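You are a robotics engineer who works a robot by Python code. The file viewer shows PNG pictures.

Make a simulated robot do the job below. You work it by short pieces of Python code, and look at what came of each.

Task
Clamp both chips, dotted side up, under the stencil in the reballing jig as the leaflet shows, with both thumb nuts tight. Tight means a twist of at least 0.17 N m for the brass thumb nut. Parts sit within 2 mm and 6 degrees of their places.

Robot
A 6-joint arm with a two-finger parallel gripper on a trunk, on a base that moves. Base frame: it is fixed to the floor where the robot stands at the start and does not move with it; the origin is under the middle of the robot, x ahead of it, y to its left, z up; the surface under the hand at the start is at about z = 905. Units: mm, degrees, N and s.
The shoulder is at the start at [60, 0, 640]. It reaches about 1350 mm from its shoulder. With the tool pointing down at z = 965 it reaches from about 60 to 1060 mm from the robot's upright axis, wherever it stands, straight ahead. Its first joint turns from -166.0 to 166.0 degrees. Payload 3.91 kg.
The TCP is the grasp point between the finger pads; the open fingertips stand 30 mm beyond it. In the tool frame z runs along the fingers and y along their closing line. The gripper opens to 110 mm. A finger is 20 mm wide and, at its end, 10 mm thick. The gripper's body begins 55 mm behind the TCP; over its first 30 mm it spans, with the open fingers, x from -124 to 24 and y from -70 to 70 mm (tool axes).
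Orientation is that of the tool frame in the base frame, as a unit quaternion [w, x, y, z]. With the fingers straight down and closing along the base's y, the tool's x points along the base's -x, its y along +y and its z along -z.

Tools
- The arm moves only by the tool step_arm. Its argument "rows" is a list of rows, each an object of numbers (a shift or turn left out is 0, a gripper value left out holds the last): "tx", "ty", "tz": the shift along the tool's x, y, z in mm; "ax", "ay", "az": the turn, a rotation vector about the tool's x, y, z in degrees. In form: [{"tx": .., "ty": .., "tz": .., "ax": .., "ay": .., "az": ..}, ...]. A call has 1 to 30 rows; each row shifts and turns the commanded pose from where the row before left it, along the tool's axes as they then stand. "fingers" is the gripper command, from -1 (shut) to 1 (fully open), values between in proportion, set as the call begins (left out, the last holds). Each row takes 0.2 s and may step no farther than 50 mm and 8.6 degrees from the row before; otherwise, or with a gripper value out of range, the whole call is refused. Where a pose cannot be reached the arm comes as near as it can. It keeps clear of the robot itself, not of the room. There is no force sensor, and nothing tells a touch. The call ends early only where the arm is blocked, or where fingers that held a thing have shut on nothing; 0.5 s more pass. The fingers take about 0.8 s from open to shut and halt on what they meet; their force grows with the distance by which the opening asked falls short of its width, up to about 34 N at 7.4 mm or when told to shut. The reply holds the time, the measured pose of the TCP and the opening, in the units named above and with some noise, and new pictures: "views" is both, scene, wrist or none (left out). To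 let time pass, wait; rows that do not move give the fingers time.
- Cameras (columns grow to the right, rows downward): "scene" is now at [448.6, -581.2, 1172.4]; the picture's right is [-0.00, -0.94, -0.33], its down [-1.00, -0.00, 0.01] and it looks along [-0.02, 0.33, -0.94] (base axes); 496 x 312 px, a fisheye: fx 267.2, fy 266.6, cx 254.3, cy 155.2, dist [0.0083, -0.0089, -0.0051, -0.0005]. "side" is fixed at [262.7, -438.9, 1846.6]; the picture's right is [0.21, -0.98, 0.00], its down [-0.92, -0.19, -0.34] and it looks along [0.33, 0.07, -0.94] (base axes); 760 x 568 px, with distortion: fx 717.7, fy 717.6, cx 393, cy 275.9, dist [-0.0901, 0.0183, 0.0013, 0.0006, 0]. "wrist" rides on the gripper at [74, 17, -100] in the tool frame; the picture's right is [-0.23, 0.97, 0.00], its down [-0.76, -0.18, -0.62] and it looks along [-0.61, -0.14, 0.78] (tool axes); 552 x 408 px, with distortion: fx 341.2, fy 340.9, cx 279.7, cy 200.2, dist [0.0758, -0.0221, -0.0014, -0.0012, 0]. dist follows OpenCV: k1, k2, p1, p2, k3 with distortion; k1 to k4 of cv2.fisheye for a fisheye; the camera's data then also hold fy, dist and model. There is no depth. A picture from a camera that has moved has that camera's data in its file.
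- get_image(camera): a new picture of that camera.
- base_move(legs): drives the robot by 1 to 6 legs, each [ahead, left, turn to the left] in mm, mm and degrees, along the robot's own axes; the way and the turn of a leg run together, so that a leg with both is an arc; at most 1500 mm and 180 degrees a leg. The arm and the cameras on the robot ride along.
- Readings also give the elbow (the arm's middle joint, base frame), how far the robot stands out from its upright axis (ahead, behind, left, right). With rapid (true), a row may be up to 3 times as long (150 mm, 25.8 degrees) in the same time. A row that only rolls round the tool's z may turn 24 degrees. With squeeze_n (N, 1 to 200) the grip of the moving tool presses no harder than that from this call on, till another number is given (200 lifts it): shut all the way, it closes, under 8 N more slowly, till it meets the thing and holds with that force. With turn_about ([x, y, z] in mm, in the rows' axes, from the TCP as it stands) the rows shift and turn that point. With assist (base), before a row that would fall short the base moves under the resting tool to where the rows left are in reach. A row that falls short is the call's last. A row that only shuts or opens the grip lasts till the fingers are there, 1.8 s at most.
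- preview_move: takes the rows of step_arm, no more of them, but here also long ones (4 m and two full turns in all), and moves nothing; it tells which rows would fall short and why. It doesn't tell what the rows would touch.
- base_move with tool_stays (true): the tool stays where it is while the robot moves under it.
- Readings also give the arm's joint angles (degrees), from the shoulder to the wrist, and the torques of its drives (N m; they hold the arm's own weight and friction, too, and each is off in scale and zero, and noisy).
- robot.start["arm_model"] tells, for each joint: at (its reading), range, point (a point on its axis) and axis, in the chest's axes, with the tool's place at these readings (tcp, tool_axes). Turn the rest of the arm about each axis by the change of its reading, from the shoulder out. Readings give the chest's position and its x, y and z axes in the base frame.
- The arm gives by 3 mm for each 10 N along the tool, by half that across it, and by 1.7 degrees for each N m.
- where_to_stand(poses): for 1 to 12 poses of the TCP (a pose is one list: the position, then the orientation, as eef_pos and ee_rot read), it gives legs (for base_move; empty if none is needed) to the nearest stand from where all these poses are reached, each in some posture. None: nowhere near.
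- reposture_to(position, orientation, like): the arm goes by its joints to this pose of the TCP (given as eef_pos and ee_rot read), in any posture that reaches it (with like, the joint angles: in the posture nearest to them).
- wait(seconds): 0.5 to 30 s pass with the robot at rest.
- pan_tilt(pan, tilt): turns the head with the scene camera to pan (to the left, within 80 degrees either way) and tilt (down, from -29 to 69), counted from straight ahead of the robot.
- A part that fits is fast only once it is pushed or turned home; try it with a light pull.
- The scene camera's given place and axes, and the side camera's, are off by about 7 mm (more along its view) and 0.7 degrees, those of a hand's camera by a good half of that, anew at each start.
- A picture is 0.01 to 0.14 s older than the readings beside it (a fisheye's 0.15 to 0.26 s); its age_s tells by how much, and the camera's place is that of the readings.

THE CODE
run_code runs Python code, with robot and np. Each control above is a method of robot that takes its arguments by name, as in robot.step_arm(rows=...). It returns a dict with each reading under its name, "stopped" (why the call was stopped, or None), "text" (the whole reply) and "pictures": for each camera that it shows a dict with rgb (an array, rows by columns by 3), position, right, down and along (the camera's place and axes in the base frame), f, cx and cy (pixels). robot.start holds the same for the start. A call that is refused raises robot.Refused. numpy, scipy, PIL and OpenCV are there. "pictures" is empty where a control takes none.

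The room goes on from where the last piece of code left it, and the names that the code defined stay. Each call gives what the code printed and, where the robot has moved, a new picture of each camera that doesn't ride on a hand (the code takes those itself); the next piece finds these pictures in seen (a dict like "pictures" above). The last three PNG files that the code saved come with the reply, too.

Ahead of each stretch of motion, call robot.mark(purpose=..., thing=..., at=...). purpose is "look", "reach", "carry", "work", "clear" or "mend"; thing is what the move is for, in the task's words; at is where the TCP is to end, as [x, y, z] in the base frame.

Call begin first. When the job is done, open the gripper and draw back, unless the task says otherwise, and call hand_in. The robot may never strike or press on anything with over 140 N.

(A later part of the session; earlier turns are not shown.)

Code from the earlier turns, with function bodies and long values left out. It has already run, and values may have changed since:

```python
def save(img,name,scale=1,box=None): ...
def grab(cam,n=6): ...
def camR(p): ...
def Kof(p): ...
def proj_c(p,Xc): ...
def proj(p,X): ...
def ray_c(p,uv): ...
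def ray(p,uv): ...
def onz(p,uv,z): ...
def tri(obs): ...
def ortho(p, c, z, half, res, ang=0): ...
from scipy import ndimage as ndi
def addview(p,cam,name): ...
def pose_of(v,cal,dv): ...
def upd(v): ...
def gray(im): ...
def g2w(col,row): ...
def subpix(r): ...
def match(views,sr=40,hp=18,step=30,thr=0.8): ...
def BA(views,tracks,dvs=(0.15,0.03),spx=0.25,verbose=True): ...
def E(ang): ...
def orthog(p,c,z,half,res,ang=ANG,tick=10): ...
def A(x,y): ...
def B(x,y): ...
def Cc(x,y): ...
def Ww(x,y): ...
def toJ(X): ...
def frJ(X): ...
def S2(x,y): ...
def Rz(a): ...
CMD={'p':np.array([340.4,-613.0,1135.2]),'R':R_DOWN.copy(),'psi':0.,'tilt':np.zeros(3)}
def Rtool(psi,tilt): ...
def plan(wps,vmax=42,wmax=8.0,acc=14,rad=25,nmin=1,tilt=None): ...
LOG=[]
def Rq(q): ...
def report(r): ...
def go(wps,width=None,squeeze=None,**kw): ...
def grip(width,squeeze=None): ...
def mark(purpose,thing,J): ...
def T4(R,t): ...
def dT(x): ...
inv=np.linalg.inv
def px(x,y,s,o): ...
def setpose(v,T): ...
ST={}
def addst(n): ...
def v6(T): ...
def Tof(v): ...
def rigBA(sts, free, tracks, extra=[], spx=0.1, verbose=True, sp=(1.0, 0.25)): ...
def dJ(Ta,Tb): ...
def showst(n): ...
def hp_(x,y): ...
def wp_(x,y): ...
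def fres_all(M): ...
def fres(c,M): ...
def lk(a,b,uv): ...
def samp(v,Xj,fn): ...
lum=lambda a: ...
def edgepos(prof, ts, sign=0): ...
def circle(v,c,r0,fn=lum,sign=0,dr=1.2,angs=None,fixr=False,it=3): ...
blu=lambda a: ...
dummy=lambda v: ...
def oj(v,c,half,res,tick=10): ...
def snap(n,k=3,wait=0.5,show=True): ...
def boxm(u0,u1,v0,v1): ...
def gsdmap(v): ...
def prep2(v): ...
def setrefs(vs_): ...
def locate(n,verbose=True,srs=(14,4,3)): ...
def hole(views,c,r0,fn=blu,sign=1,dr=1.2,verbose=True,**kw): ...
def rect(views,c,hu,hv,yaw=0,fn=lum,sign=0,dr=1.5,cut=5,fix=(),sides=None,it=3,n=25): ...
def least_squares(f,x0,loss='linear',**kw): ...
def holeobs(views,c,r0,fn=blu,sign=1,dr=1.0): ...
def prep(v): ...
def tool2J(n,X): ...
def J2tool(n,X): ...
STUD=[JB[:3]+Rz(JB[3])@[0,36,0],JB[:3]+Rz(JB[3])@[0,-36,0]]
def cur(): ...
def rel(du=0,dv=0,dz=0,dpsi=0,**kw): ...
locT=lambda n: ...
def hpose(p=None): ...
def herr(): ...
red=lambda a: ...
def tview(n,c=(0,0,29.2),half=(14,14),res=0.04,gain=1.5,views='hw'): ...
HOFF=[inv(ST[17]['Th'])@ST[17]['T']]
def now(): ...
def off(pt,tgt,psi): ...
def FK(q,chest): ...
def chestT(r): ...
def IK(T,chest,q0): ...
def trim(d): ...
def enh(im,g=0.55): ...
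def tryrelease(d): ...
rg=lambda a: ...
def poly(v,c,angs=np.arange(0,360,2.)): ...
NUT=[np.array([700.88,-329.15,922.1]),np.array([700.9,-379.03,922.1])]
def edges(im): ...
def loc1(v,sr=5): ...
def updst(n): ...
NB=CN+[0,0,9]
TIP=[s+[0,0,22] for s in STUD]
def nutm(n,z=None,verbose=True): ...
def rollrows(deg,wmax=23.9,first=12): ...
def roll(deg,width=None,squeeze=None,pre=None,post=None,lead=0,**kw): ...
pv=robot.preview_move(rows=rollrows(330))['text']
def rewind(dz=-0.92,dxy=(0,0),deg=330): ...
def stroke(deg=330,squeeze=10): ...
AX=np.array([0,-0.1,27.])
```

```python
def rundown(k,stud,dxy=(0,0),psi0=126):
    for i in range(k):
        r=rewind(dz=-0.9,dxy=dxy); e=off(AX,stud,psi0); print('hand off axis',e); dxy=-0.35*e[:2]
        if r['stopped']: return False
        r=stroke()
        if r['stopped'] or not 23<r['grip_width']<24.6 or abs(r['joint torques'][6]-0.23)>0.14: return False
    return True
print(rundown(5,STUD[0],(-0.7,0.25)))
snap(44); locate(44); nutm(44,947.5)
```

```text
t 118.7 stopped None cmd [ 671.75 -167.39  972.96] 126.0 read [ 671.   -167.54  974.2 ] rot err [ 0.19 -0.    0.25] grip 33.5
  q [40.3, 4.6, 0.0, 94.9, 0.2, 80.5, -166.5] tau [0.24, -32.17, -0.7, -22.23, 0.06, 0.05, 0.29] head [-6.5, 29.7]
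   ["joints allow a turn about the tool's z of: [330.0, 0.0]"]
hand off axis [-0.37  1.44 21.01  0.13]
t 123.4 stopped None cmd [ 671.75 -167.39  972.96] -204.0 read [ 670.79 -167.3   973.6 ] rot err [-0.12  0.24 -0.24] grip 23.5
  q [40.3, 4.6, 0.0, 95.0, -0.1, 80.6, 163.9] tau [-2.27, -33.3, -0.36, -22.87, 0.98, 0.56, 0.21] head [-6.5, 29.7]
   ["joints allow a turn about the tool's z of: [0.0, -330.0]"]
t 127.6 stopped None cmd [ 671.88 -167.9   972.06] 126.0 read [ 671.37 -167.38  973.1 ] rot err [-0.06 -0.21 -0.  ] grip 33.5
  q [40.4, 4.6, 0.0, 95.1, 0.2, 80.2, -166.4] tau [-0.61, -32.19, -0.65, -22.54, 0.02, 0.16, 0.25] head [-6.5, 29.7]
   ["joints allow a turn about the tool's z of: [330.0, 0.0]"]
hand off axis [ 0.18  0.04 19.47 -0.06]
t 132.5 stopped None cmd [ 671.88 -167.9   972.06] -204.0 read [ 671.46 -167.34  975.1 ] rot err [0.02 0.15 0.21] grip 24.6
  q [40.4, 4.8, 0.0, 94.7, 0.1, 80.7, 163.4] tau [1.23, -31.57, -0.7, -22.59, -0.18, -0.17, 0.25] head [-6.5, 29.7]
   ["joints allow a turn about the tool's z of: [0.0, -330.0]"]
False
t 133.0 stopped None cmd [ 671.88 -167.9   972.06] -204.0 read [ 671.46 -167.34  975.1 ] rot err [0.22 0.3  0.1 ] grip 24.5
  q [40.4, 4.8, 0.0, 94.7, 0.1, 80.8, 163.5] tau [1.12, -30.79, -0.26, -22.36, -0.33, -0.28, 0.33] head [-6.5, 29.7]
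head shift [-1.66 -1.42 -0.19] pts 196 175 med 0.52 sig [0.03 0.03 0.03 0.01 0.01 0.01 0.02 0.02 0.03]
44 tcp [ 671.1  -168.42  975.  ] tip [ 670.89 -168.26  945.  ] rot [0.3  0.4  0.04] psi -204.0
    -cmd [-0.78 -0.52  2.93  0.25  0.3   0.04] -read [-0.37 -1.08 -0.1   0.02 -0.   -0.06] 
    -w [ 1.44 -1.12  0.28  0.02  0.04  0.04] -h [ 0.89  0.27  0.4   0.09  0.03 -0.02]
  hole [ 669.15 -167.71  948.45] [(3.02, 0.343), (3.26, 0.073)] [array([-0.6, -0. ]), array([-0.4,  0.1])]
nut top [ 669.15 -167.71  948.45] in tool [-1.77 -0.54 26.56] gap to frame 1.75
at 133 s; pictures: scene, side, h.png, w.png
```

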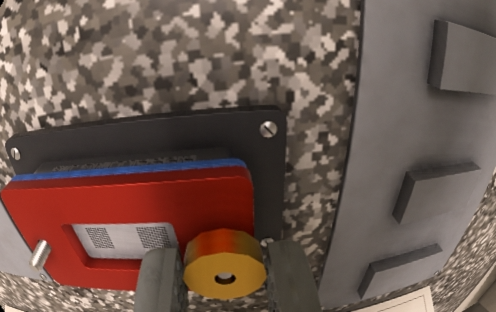

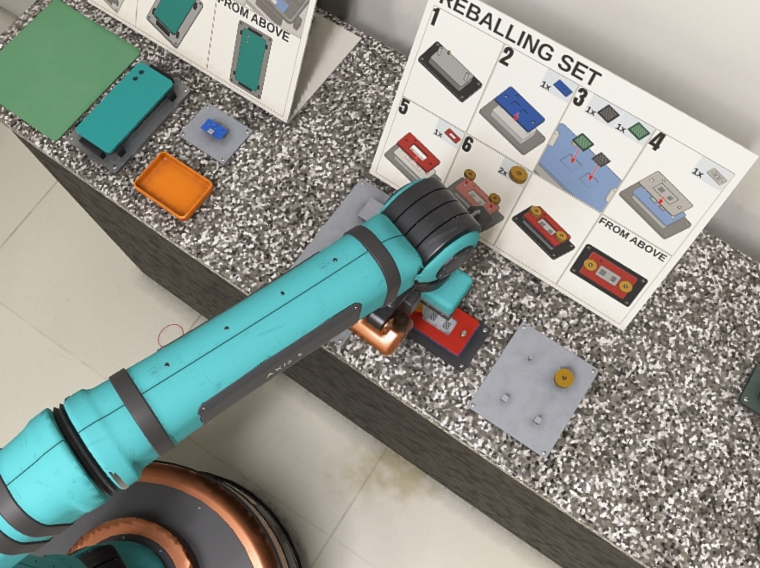

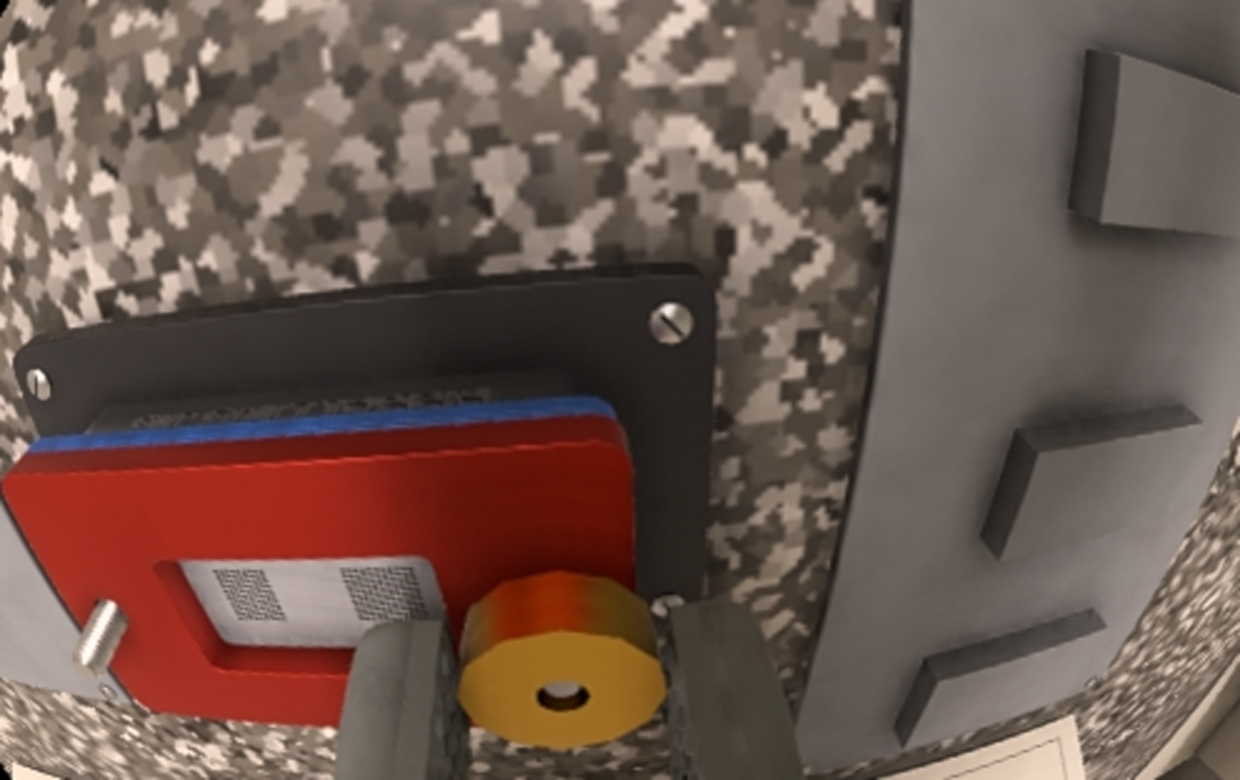

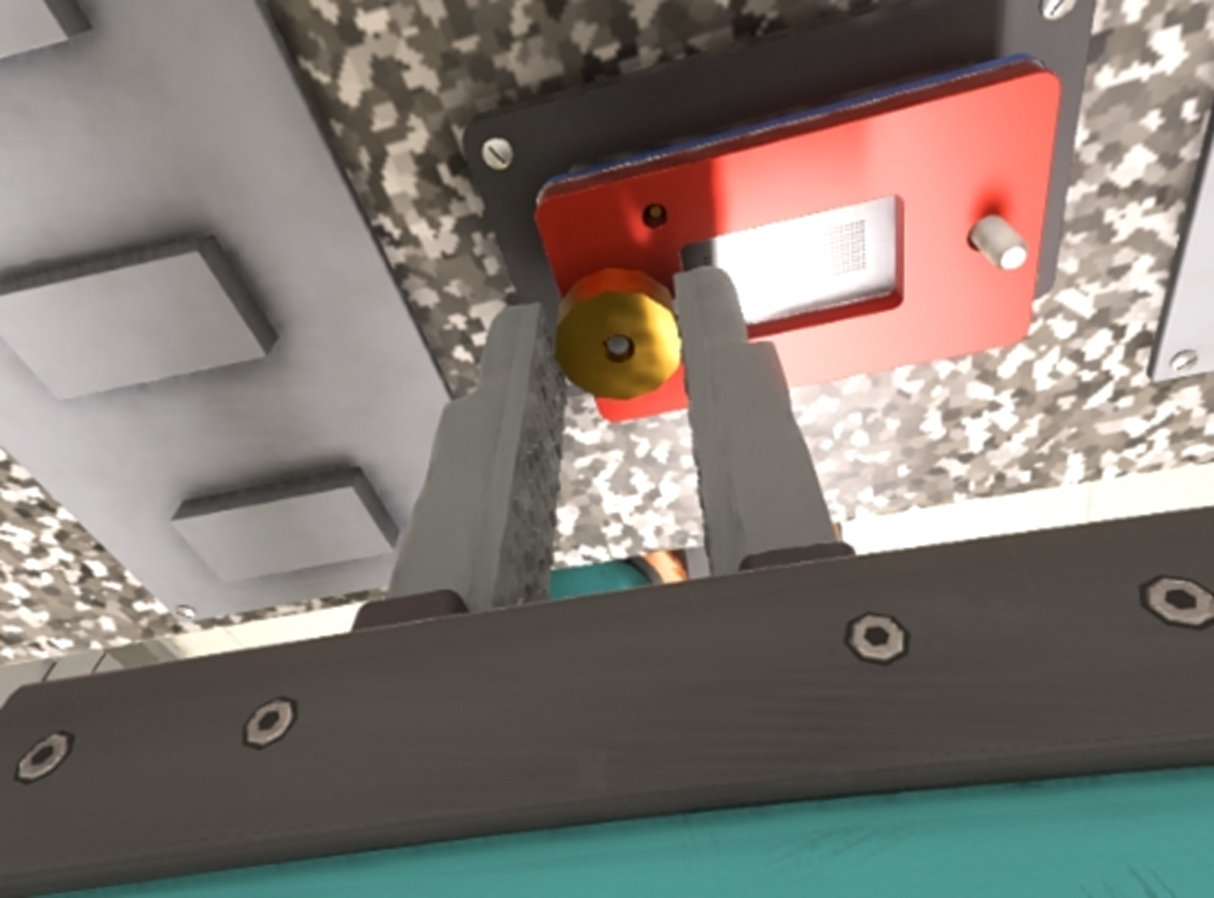

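```python
def nutfit(n,stud,z0,rng=2.0):
    s=ST[n]; best=None
    G={k:ndi.gaussian_filter(s[k]['rgbf'],(0.6,0.6,0)) for k in 'hw'}
    def score(z,yaw):
        tot=0
        for k in 'hw':
            v=s[k]; cp=toJ(v['position']); a0=np.degrees(np.arctan2(cp[1]-stud[1],cp[0]-stud[0]))
            an=np.r_[a0+180+np.arange(-55,56,2.),a0+np.arange(-50,51,2.)]; th=np.radians(an); rr=12.16/np.cos(np.radians((an-yaw+15)%30-15))
            P=lambda d:proj(v,frJ(np.c_[stud[0]+(rr+d)*np.cos(th),stud[1]+(rr+d)*np.sin(th),z+0*th]))
            a,b=P(-.25),P(.25)
            df=np.array([ndi.map_coordinates(G[k][...,c],[a[:,1],a[:,0]],order=1)-ndi.map_coordinates(G[k][...,c],[b[:,1],b[:,0]],order=1) for c in range(3)])
            tot+=np.sqrt(np.linalg.norm(df,axis=0)).sum()
        return tot
    best=max((score(z,y),z,y) for z in np.arange(z0-rng,z0+rng,0.15) for y in np.arange(0,30,5))
    best=max((score(z,y),z,y) for z in best[1]+np.arange(-.18,.19,0.03) for y in best[2]+np.arange(-5,5.1,.5))
    T=s['T']; psi=np.degrees(np.arctan2(-T[1,0],-T[0,0])); relang=(best[2]-(psi-67)+15)%30-15
    print(n,'nut top %.2f gap %.2f flat normal %.1f, flats vs pads %.1f (ccw +)'%(best[1],best[1]-946.7,best[2]%30,relang)); return best[1],best[2]%30,relang
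SA=np.array([670.5,-168.17,927.08]); SB=np.array([670.62,-240.16,927.08])
for n,z in ((41,954.7),(42,953.8),(43,952),(44,950.2)): nutfit(n,SA,z)
nutm(44,950.2)
```

```text
41 nut top 954.71 gap 8.01 flat normal 0.0, flats vs pads 1.0 (ccw +)
42 nut top 953.84 gap 7.14 flat normal 8.0, flats vs pads 9.0 (ccw +)
43 nut top 952.04 gap 5.34 flat normal 20.5, flats vs pads -8.1 (ccw +)
44 nut top 950.66 gap 3.96 flat normal 10.0, flats vs pads 11.0 (ccw +)
  hole [ 670.49 -168.16  950.66] [(3.16, 0.064), (3.2, 0.072)] [array([-0.1, -0. ]), array([-0.1,  0. ])]
nut top [ 670.49 -168.16  950.66] in tool [-0.44 -0.12 24.34] gap to frame 3.96
at 133 s; pictures: none, as the robot has not moved
```

```python
def rundown(k,stud,dxy=(0,0),psi0=126,sq=20):
    for i in range(k):
        r=rewind(dz=-0.9,dxy=dxy); e=off(AX,stud,psi0); print('hand off axis',e); dxy=-0.35*e[:2]
        if r['stopped']: return False
        r=stroke(squeeze=sq)
        if r['stopped'] or not 22<r['grip_width']<25.3 or abs(r['joint torques'][6]-0.23)>0.17: return False
    return True
print(rundown(3,SA,(-0.1,0)))
snap(45); locate(45); nutfit(45,SA,948.3)
```

```text
t 137.2 stopped None cmd [ 671.78 -167.9   971.16] 126.0 read [ 670.3  -169.46  972.8 ] rot err [ 0.07  0.01 -0.  ] grip 34.3
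  q [40.5, 4.6, 0.0, 95.1, 0.2, 80.2, -166.6] tau [-0.55, -31.95, -0.86, -22.96, -0.03, 0.16, 0.2] head [-6.5, 29.7]
   ["joints allow a turn about the tool's z of: [330.0, 0.0]"]
hand off axis [ 0.02 -0.42 18.68  0.07]
t 141.5 stopped None cmd [ 671.78 -167.9   971.16] -204.0 read [ 670.08 -168.69  973.  ] rot err [-0.09  0.12  0.57] grip 24.0
  q [40.3, 4.5, 0.0, 95.2, -0.1, 80.2, 163.1] tau [-0.28, -32.84, -0.26, -23.12, 0.36, 0.21, 0.41] head [-6.5, 29.7]
   ["joints allow a turn about the tool's z of: [0.0, -330.0]"]
False
t 142.0 stopped None cmd [ 671.78 -167.9   971.16] -204.0 read [ 670.17 -168.65  973.  ] rot err [-0.23  0.22  0.46] grip 24.0
  q [40.3, 4.6, 0.0, 95.1, -0.2, 80.3, 163.4] tau [-1.44, -33.0, -0.42, -23.78, 0.91, 0.13, 0.39] head [-6.5, 29.7]
head shift [-1.63 -1.33 -0.08] pts 186 164 med 0.46 sig [0.03 0.03 0.03 0.01 0.01 0.01 0.02 0.02 0.03]
45 tcp [ 669.75 -168.14  972.77] tip [ 669.59 -168.15  942.77] rot [-0.01  0.31  0.35] psi -204.0
    -cmd [-2.03 -0.25  1.6  -0.06  0.21  0.35] -read [-0.42  0.51 -0.23  0.16 -0.01 -0.11] 
    -w [ 1.66 -0.72  0.9  -0.04  0.06 -0.04] -h [0.9  0.29 0.41 0.07 0.04 0.  ]
45 nut top 950.38 gap 3.68 flat normal 5.0, flats vs pads 5.6 (ccw +)
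at 142 s; pictures: scene, side, h.png, w.png
```

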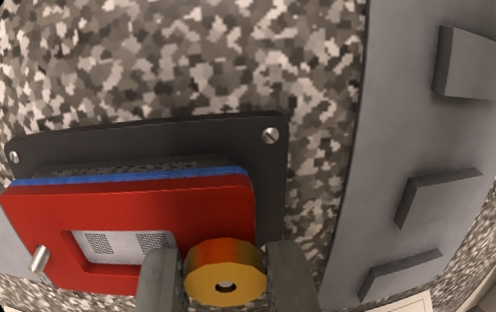

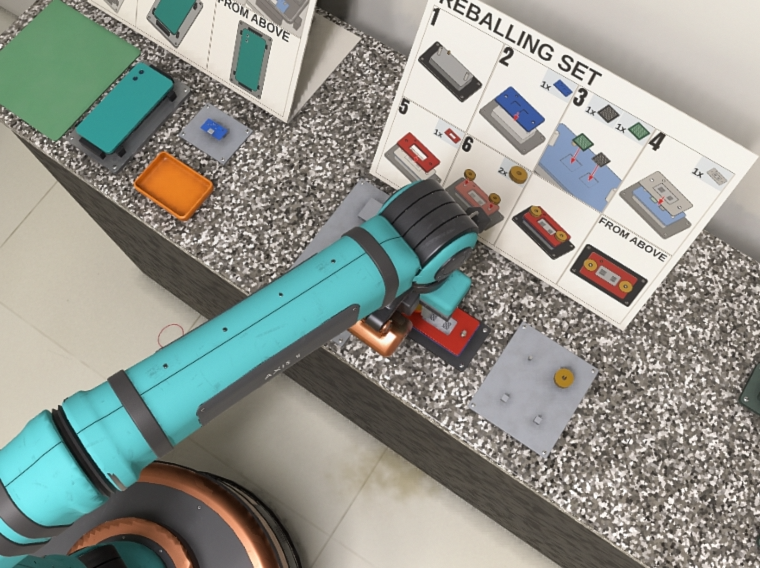

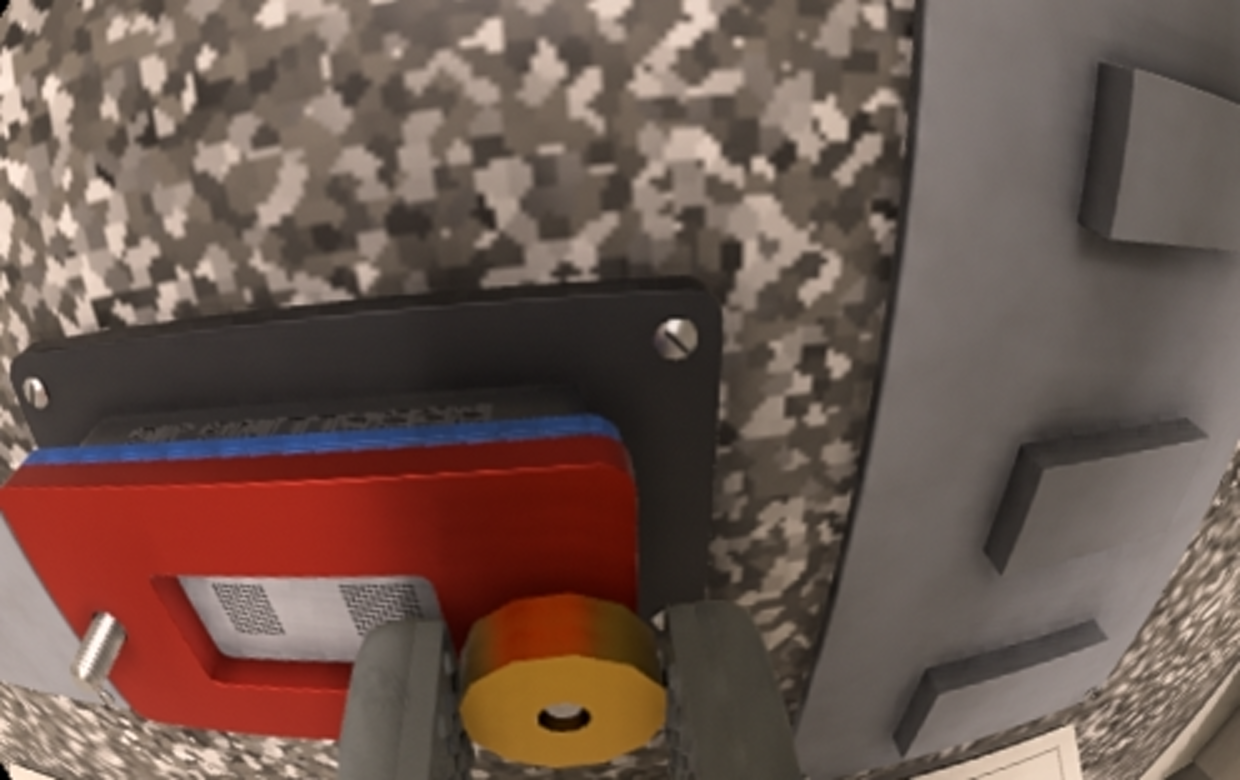

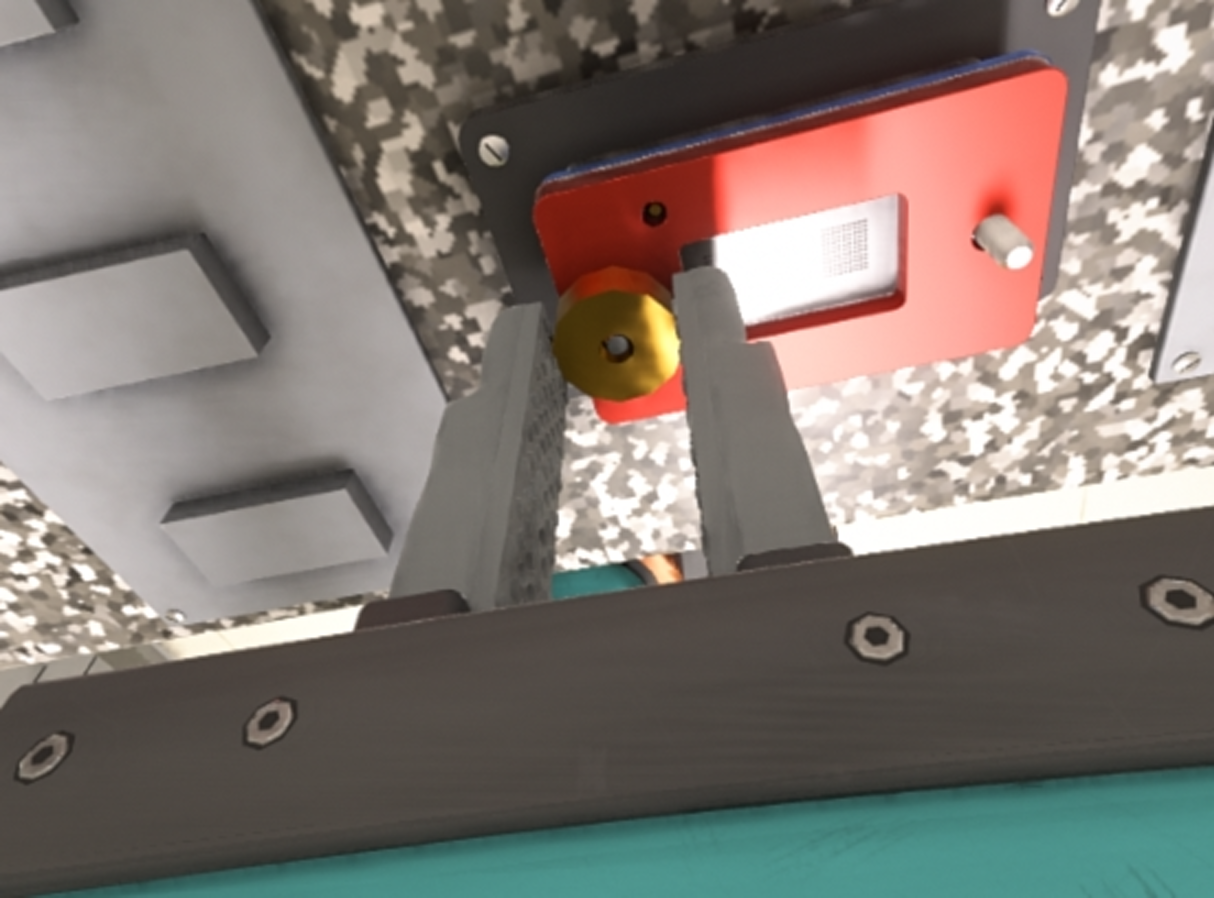

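```python
T7=np.array([r_['joint torques'][6] for c_,r_ in LOG if r_['time_s']<92.5]); T70=T7.mean(); print('baseline',T70,T7.std(),len(T7))
def twist(deg,squeeze=None,n=2):
    a={} if squeeze is None else {'squeeze_n':squeeze,'fingers':-1}
    r=robot.step_arm(rows=([{'tz':0.}] if squeeze else [])+[{'az':deg/n}]*n,**a); CMD['psi']-=deg; CMD['R']=Rtool(CMD['psi'],CMD['tilt']); report(r)
    print('  twist %.2f'%(r['joint torques'][6]-T70)); return r
twist(5,squeeze=28)
snap(46,show=False); locate(46,srs=(8,3)); nutfit(46,SA,950.3,0.6)
# low view of the other nut on its tray
outs=[]
for v in (H17,H23,H38,H2):
    uv=proj(v,frJ([700.9,-329.1 if v is not H38 else -379,915])); print(v['name'],uv)
    x,y=int(np.clip(uv[0],30,465)),int(np.clip(uv[1],25,286)); outs.append(enh(v['rgb'][y-25:y+25,x-30:x+30]))
save(np.vstack([np.hstack(outs[:2]),np.hstack(outs[2:])]),'a.png',10)
```

```text
baseline 0.22684210526315787 0.031060659087280944 95
t 143.2 stopped None cmd [ 671.78 -167.9   971.16] -209.0 read [ 670.62 -168.68  973.  ] rot err [-0.08  0.13  0.65] grip 24.0
  q [40.4, 4.6, 0.0, 95.2, -0.1, 80.2, 168.1] tau [0.47, -31.38, -0.65, -22.14, -0.12, -0.17, 0.48] head [-6.5, 29.7]
   ["joints allow a turn about the tool's z of: [0.0, -340.0]"]
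  twist 0.25
t 143.7 stopped None cmd [ 671.78 -167.9   971.16] -209.0 read [ 670.62 -168.68  973.  ] rot err [-0.07  0.01  0.4 ] grip 24.0
  q [40.4, 4.6, 0.0, 95.1, -0.1, 80.3, 168.3] tau [1.17, -31.0, -0.41, -22.39, 0.03, -0.15, 0.44] head [-6.5, 29.7]
head shift [-1.63 -1.23 -0.15] pts 174 182 med 0.39 sig [0.03 0.03 0.03 0.01 0.02 0.01 0.02 0.02 0.03]
46 tcp [ 670.16 -168.2   972.73] tip [ 670.06 -168.19  942.73] rot [0.02 0.2  0.35] psi -209.0
    -cmd [-1.62 -0.3   1.57 -0.03  0.1   0.35] -read [-0.46  0.48 -0.27  0.03  0.08 -0.05] 
    -w [ 2.1   0.3  -0.2   0.06  0.04  0.13] -h [ 0.82  0.2   0.38  0.09  0.01 -0.01]
46 nut top 950.66 gap 3.96 flat normal 4.5, flats vs pads 10.2 (ccw +)
H17 [284.91 326.97]
H23 [282.33 341.78]
H38 [ 56.69 310.31]
H2 [375.57 202.57]
at 144 s; pictures: scene, side, a.png
```

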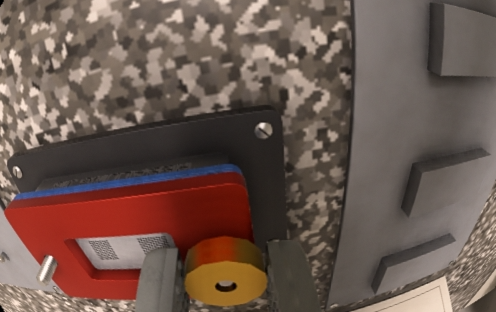

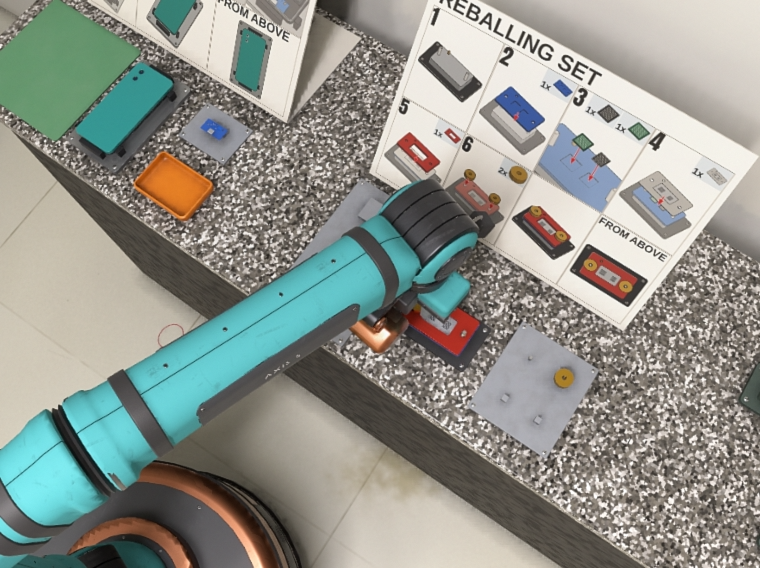

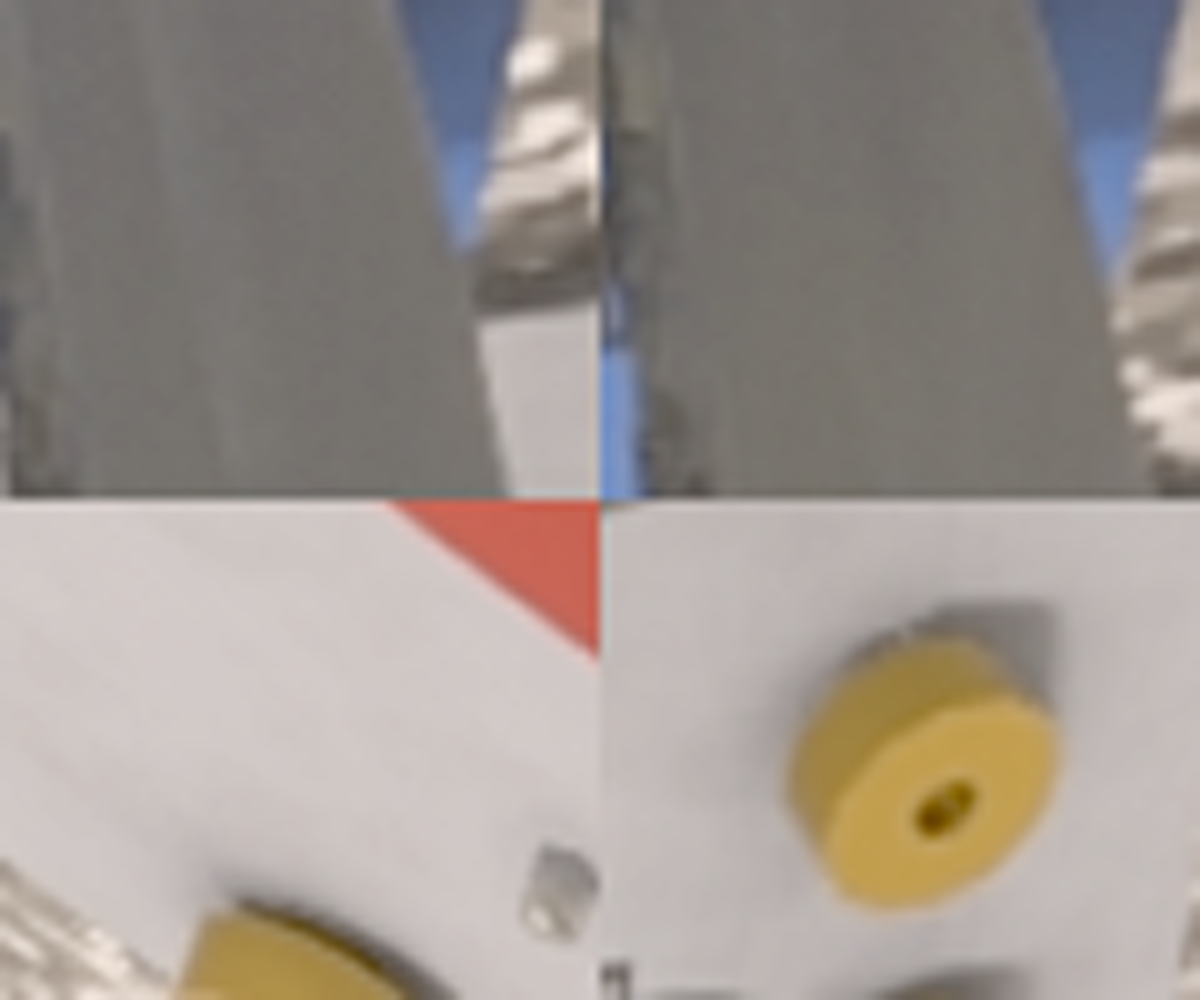

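```python
pv=robot.preview_move(rows=[{'az':1.5}]*2)['text']; print(pv)
if 'every row' in pv:
    twist(3,squeeze=200)
    snap(47,show=False); locate(47,srs=(8,3)); nutfit(47,SA,950.6,0.6)
    print([round(robot.wait(seconds=0.5)['joint torques'][6]-T70,2) for i in range(1)])
nutfit(45,SA,950.6,0.6)
```

```text
every row is in reach
t 144.6 stopped None cmd [ 671.78 -167.9   971.16] -212.0 read [ 669.44 -168.2   972.6 ] rot err [0.02 0.25 0.57] grip 24.1
  q [40.4, 4.7, 0.0, 95.0, 0.0, 80.5, 171.1] tau [0.89, -34.58, -0.73, -22.18, -0.25, 0.5, 0.41] head [-6.5, 29.7]
   ["joints allow a turn about the tool's z of: [0.0, -340.0]"]
  twist 0.18
t 145.1 stopped None cmd [ 671.78 -167.9   971.16] -212.0 read [ 669.44 -168.2   972.6 ] rot err [0.04 0.14 0.31] grip 24.1
  q [40.4, 4.7, 0.0, 95.1, 0.1, 80.4, 171.3] tau [0.55, -34.85, -0.59, -22.09, -0.07, 0.48, 0.45] head [-6.5, 29.7]
head shift [-1.64 -1.11 -0.17] pts 187 191 med 0.45 sig [0.03 0.03 0.03 0.01 0.02 0.01 0.02 0.02 0.03]
47 tcp [ 670.39 -168.28  972.73] tip [ 670.23 -168.16  942.73] rot [0.22 0.32 0.31] psi -212.0
    -cmd [-1.39 -0.38  1.57  0.17  0.22  0.31] -read [ 0.95 -0.08  0.13  0.13  0.08 -0.  ] 
    -w [ 0.82 -1.71 -0.02  0.07 -0.1  -0.02] -h [ 0.9   0.15  0.47  0.08  0.01 -0.01]
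47 nut top 950.69 gap 3.99 flat normal 4.0, flats vs pads 12.7 (ccw +)
[np.float64(0.17)]
45 nut top 950.66 gap 3.96 flat normal 5.0, flats vs pads 5.6 (ccw +)
at 146 s; pictures: scene, side
```

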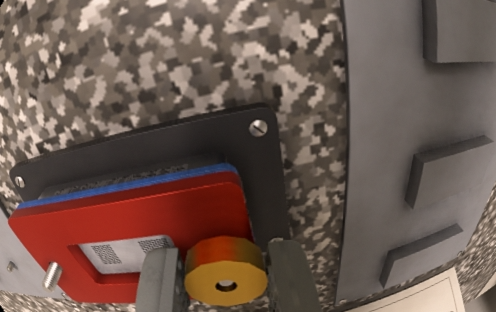

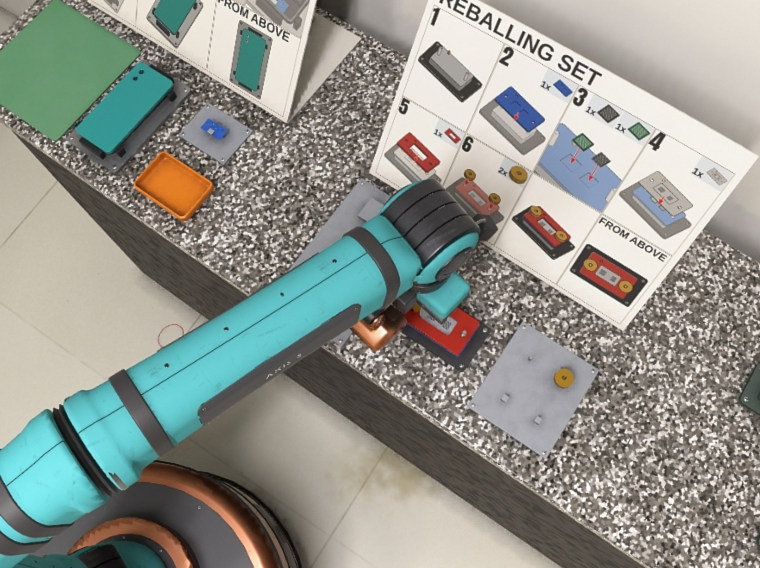

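```python
roll(-40,width=34,lead=1,pre=[0,0,-0.6],first=16)
r=grip(0,squeeze=200)
for i in range(3): twist(11,n=3)
snap(48,show=False); locate(48,srs=(8,3)); nutfit(48,SA,950.6,0.6)
```

```text
t 147.7 stopped None cmd [ 671.78 -167.9   970.56] -172.0 read [ 669.37 -167.79  973.  ] rot err [ 0.25  0.31 -0.2 ] grip 33.9
  q [40.3, 4.6, 0.0, 95.0, 0.0, 80.6, 131.7] tau [-0.45, -33.42, -0.63, -22.15, -0.1, 0.11, 0.2] head [-6.5, 29.7]
   ["joints allow a turn about the tool's z of: [40.0, -300.0]"]
t 148.2 stopped None cmd [ 671.78 -167.9   970.56] -172.0 read [ 670.79 -167.3   973.  ] rot err [ 0.25  0.31 -0.09] grip 23.9
  q [40.4, 4.7, 0.0, 95.0, 0.0, 80.6, 131.6] tau [-1.18, -32.81, -0.62, -20.54, 0.38, 0.62, 0.23] head [-6.5, 29.7]
   ["joints allow a turn about the tool's z of: [40.0, -300.0]"]
t 149.3 stopped None cmd [ 671.78 -167.9   970.56] -183.0 read [ 670.72 -167.12  972.8 ] rot err [-0.13  0.11  0.25] grip 23.9
  q [40.3, 4.6, 0.0, 95.1, -0.1, 80.3, 142.4] tau [-1.55, -32.99, -0.52, -20.65, 0.51, 0.85, 0.42] head [-6.5, 29.7]
   ["joints allow a turn about the tool's z of: [30.0, -310.0]"]
  twist 0.19
t 150.4 stopped None cmd [ 671.78 -167.9   970.56] -194.0 read [ 670.9  -167.04  972.7 ] rot err [-0.22  0.09  0.33] grip 22.7
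  q [40.3, 4.6, 0.0, 95.0, -0.2, 80.4, 153.3] tau [-0.4, -32.09, -0.78, -21.13, 0.2, 0.23, 0.34] head [-6.5, 29.7]
   ["joints allow a turn about the tool's z of: [10.0, -320.0]"]
  twist 0.11
t 151.5 stopped None cmd [ 671.78 -167.9   970.56] -205.0 read [ 670.99 -167.    972.6 ] rot err [0.16 0.05 0.63] grip 22.7
  q [40.4, 4.6, 0.0, 95.1, 0.1, 80.3, 164.0] tau [1.34, -29.16, -0.67, -20.61, -0.2, -0.16, 0.62] head [-6.5, 29.7]
   ["joints allow a turn about the tool's z of: [0.0, -330.0]"]
  twist 0.39
t 152.0 stopped None cmd [ 671.78 -167.9   970.56] -205.0 read [ 671.03 -167.09  972.6 ] rot err [0.04 0.03 0.4 ] grip 22.7
  q [40.4, 4.7, 0.0, 95.0, 0.1, 80.3, 164.2] tau [0.98, -29.26, -0.87, -20.58, -0.63, -0.2, 0.65] head [-6.5, 29.7]
head shift [-1.65 -1.23 -0.13] pts 181 158 med 0.55 sig [0.03 0.03 0.03 0.01 0.01 0.01 0.02 0.02 0.03]
48 tcp [ 670.39 -168.22  973.15] tip [ 670.29 -168.13  943.15] rot [0.18 0.18 0.33] psi -205.0
    -cmd [-1.39 -0.32  2.59  0.13  0.08  0.33] -read [-0.64 -1.13  0.55  0.09  0.05 -0.08] 
    -w [ 1.12 -0.36 -0.07 -0.02  0.02 -0.01] -h [0.91 0.37 0.38 0.06 0.07 0.02]
48 nut top 950.66 gap 3.96 flat normal 29.0, flats vs pads 0.7 (ccw +)
at 152 s; pictures: scene, side
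```

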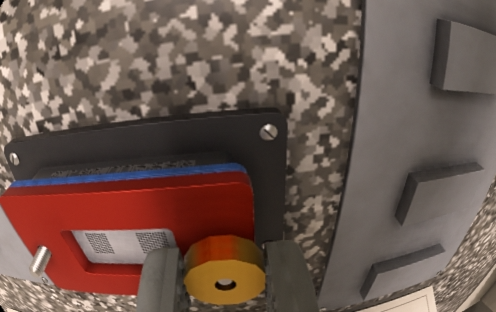

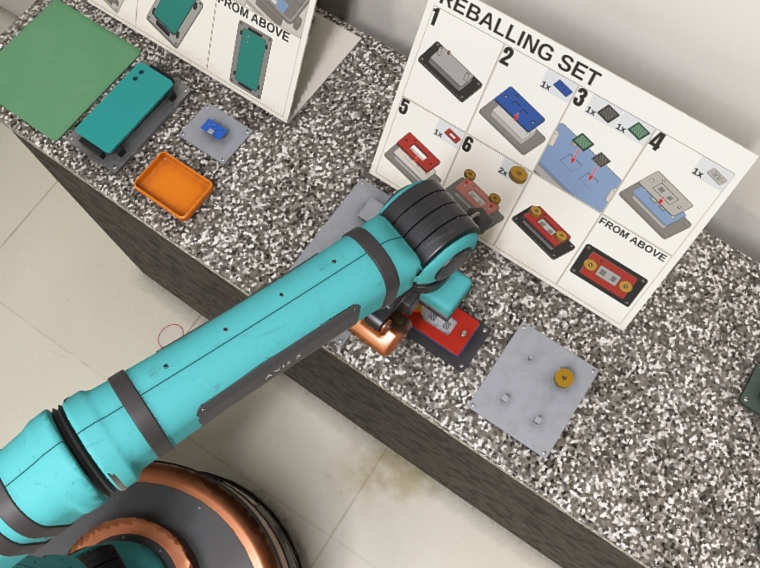

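```python
mark('clear','first brass thumb nut',(670.4,-168.2,998))
grip(36)
mark('reach','second brass thumb nut',(700.9,-379,946))
rows,new=plan([(671.8,-167.9,1002,-175),(703.2,-379.4,995,100),(703.2,-379.4,968,112.1),(703.2,-379.4,943.6,112.1)],vmax=24,wmax=20,acc=8,rad=16)
print(len(rows))
try: pv=robot.preview_move(rows=rows)['text']
except Exception as ex_: pv=str(ex_)
print(pv)
if 'every row' in pv:
    r=robot.step_arm(rows=rows,rapid=True); CMD.update(new); report(r)
    snap(49); locate(49); HOFF[0]=inv(ST[49]['Th'])@ST[49]['T']
    a=hole([H49,W49],NUT[1],3.15,red,1); print(J2tool(49,a))
```

```text
t 152.8 stopped None cmd [ 671.78 -167.9   970.56] -205.0 read [ 670.58 -169.35  971.3 ] rot err [ 0.27  0.08 -0.18] grip 36.1
  q [40.5, 4.7, 0.0, 95.1, 0.1, 80.3, 164.7] tau [-0.09, -32.91, -0.47, -22.12, 0.0, 0.12, 0.28] head [-6.5, 29.7]
   ["joints allow a turn about the tool's z of: [0.0, -330.0]"]
20
every row is in reach
t 157.3 stopped None cmd [ 703.2 -379.4  943.6] 112.1 read [ 700.66 -381.24  944.5 ] rot err [ 0.08 -0.01 -0.08] grip 36.1
  q [55.1, 16.2, 0.0, 83.2, 0.1, 80.5, -167.3] tau [0.0, -44.34, -0.58, -22.18, 0.1, 0.18, 0.29] head [-6.5, 29.7]
   ["joints allow a turn about the tool's z of: [340.0, 0.0]"]
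t 157.8 stopped None cmd [ 703.2 -379.4  943.6] 112.1 read [ 700.62 -381.14  944.4 ] rot err [ 0.08 -0.01 -0.08] grip 36.1
  q [55.1, 16.2, 0.0, 83.2, 0.1, 80.5, -167.2] tau [-0.07, -44.43, -0.32, -22.7, 0.12, 0.17, 0.23] head [-6.5, 29.7]
head shift [-1.22 -0.37  0.01] pts 264 371 med 0.38 sig [0.02 0.03 0.03 0.01 0.01 0.01 0.03 0.03 0.04]
49 tcp [ 700.28 -380.62  944.4 ] tip [ 700.29 -380.51  914.4 ] rot [ 0.2  -0.02 -0.02] psi 112.1
    -cmd [-2.92 -1.22  0.8   0.15 -0.12 -0.02] -read [-0.34  0.53  0.    0.07 -0.11  0.06] 
    -w [ 0.85 -1.14  0.22  0.05 -0.11  0.12] -h [ 0.49 -0.42  0.54  0.06 -0.07  0.01]
  hole [ 700.93 -379.13  922.18] [(3.12, 0.03), (3.12, 0.037)] [array([-0.1, -0. ]), array([-0.1,  0. ])]
[-0.54 -1.45 22.23]
at 158 s; pictures: scene, side, h.png, w.png
```

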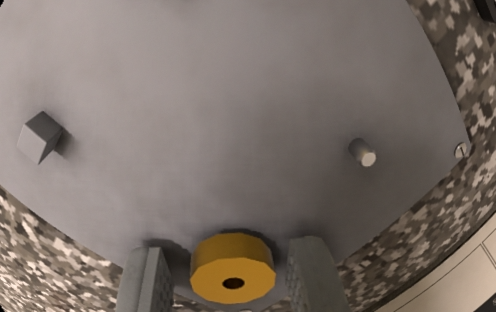

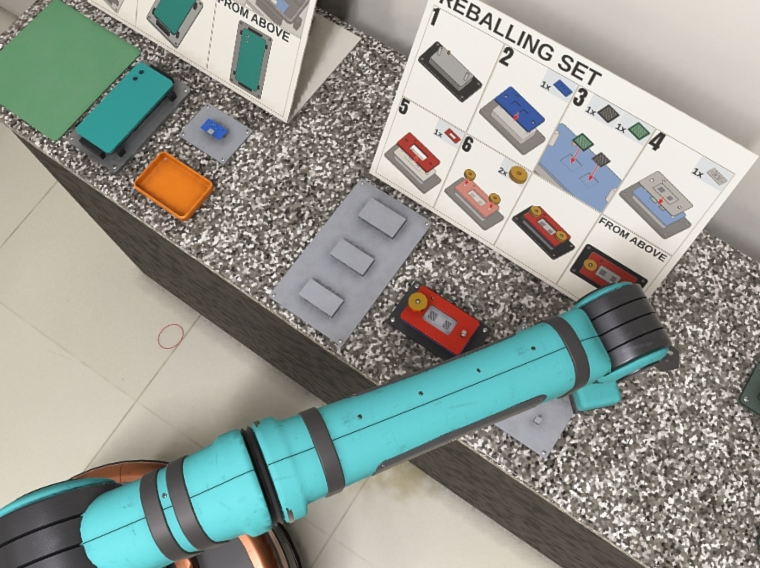

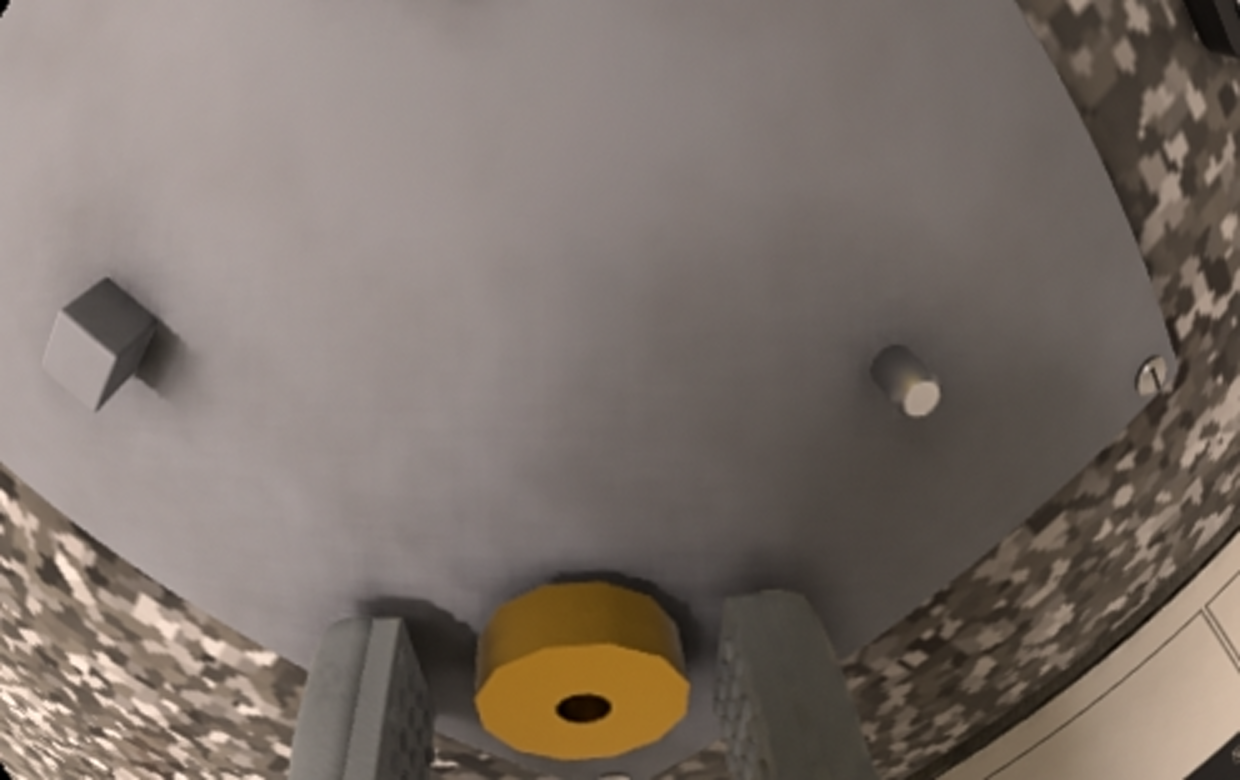

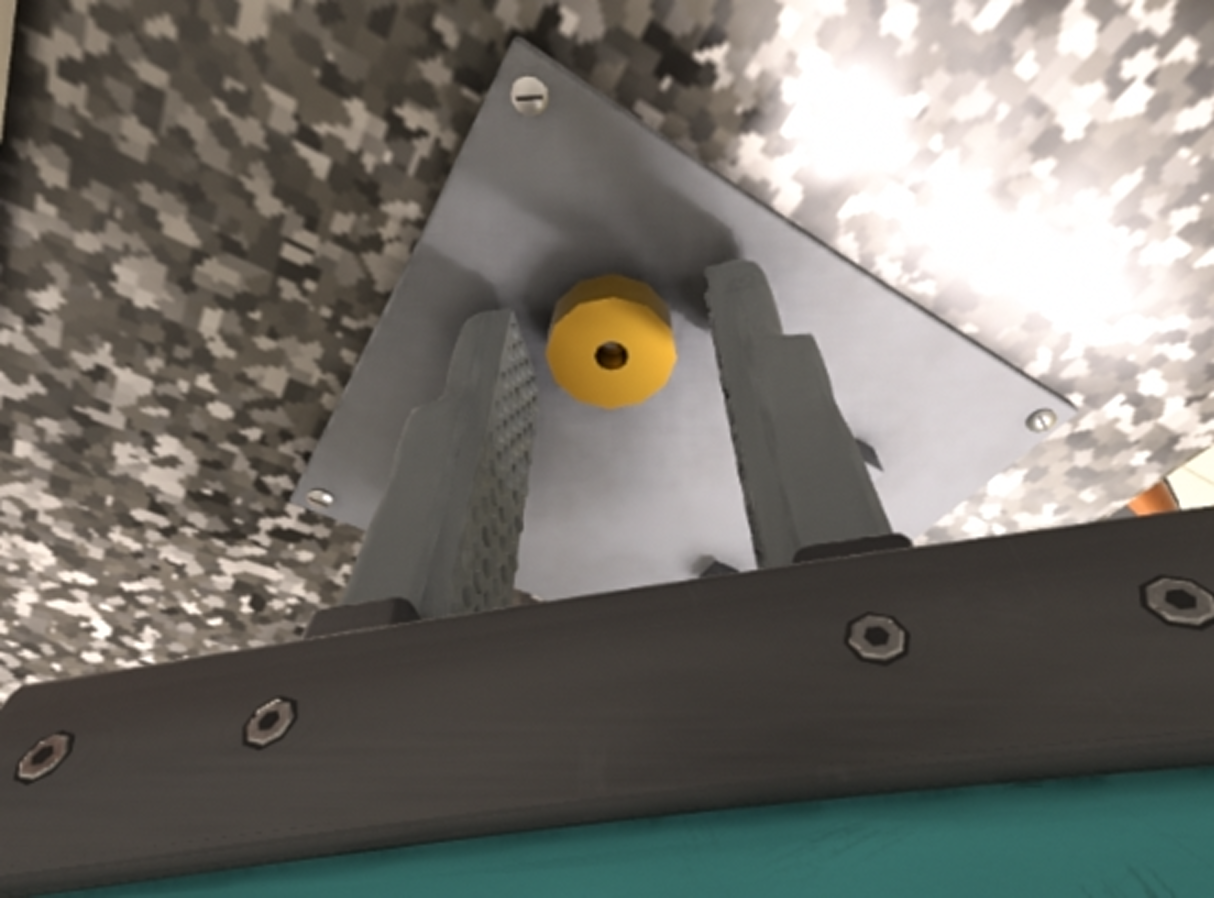

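```python
trim([0.4,0.9,0]); e=off([0,-0.1,22.5],NUT[1],112.15); print(e)
if np.hypot(*e[:2])>1.0:
    trim([-0.7*e[0],-0.7*e[1],0]); e=off([0,-0.1,22.5],NUT[1],112.15); print(e)
r=grip(0,squeeze=20)
snap(50,show=False); locate(50,srs=(8,3)); a=hole([H50,W50],NUT[1],3.15,red,1); CN=J2tool(50,a); print(CN)
if 22.5<r['grip_width']<24.6:
    mark('carry','second brass thumb nut',(670.6,-240.2,954.7+CN[2]))
    c=cur()
    go([(c[0],c[1],968,112.1),(c[0]-3,c[1]+8,1004,113),(672.3,-239.8,1004,122),(672.3,-239.8,964.3+CN[2]-2.2,122)],rad=22,acc=9,vmax=36)
    snap(51); locate(51); HOFF[0]=inv(ST[51]['Th'])@ST[51]['T']
    a=hole([H51,W51],tool2J(51,CN),3.15,red,1); CN=J2tool(51,a); NB=CN+[0,0,13]; TB=np.r_[SB[:2],948.6]; print(CN,tool2J(51,NB)-TB)
```

```text
step [0.4 0.9 0. ] t 158.5 None tau [-0.37, -44.53, -0.45, -22.55, 0.08, 0.13, 0.19] err [-2.1  -1.17  1.21]
[ 0.68 -0.49  0.21 -0.08]
t 159.5 stopped None cmd [ 703.6 -378.5  943.6] 112.1 read [ 701.33 -380.52  944.4 ] rot err [-0.01  0.13 -0.08] grip 23.5
  q [55.0, 16.3, 0.0, 83.0, 0.1, 80.8, -167.1] tau [-0.42, -44.73, -0.55, -22.68, 0.09, 0.14, 0.23] head [-6.5, 29.7]
   ["joints allow a turn about the tool's z of: [340.0, 0.0]"]
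t 160.0 stopped None cmd [ 703.6 -378.5  943.6] 112.1 read [ 701.42 -380.48  944.5 ] rot err [-0.01  0.13 -0.08] grip 23.5
  q [55.0, 16.3, 0.0, 83.0, 0.1, 80.8, -167.1] tau [-0.05, -44.96, -0.34, -22.75, 0.05, 0.1, 0.29] head [-6.5, 29.7]
head shift [-1.23 -0.37  0.02] pts 295 391 med 0.37 sig [0.02 0.03 0.03 0.01 0.01 0.01 0.03 0.03 0.04]
50 tcp [ 701.7  -379.2   944.98] tip [ 701.62 -379.06  914.99] rot [ 0.27  0.15 -0.03] psi 112.1
    -cmd [-1.9  -0.7   1.38  0.22  0.05 -0.03] -read [ 0.27  1.28  0.48  0.23 -0.08  0.05] 
    -w [ 0.34 -0.07  0.88  0.   -0.06  0.05] -h [ 0.54 -0.44  0.48  0.06 -0.08  0.01]
  hole [ 701.68 -378.97  922.44] [(3.12, 0.033), (3.13, 0.024)] [array([-0.1, -0. ]), array([-0.1,  0. ])]
[-0.06 -0.12 22.55]
t 162.4 stopped None cmd [ 672.3  -239.8   984.65] 122.0 read [ 671.45 -239.48  986.2 ] rot err [-0.04  0.01 -0.15] grip 23.5
  q [46.1, 6.9, 0.0, 91.0, 0.0, 82.0, -168.0] tau [0.32, -35.27, -0.36, -22.29, 0.13, 0.06, 0.21] head [-6.5, 29.7]
   ["joints allow a turn about the tool's z of: [340.0, 0.0]"]
t 162.9 stopped None cmd [ 672.3  -239.8   984.65] 122.0 read [ 671.44 -239.7   986.1 ] rot err [-0.16 -0.09 -0.15] grip 23.5
  q [46.1, 6.9, 0.0, 91.0, 0.0, 82.0, -168.0] tau [0.09, -35.4, -0.5, -23.07, 0.06, 0.11, 0.24] head [-6.5, 29.7]
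head shift [-1.55 -0.69  0.03] pts 370 308 med 0.48 sig [0.02 0.02 0.03 0.01 0.01 0.   0.02 0.02 0.03]
51 tcp [ 670.69 -238.66  985.7 ] tip [ 670.65 -238.63  955.7 ] rot [ 0.07  0.08 -0.11] psi 122.0
    -cmd [-1.61  1.14  1.05  0.02 -0.02 -0.11] -read [-0.74  1.04 -0.4   0.18  0.07  0.05] 
    -w [ 0.56 -0.37 -0.68  0.04 -0.14 -0.17] -h [ 0.73 -0.27  0.61  0.06 -0.09 -0.02]
  hole [ 670.68 -238.44  963.08] [(3.13, 0.033), (3.14, 0.031)] [array([-0.2, -0. ]), array([-0.1,  0. ])]
[-0.09 -0.17 22.61] [0.04 1.73 1.48]
at 163 s; pictures: scene, side, h.png, w.png
```

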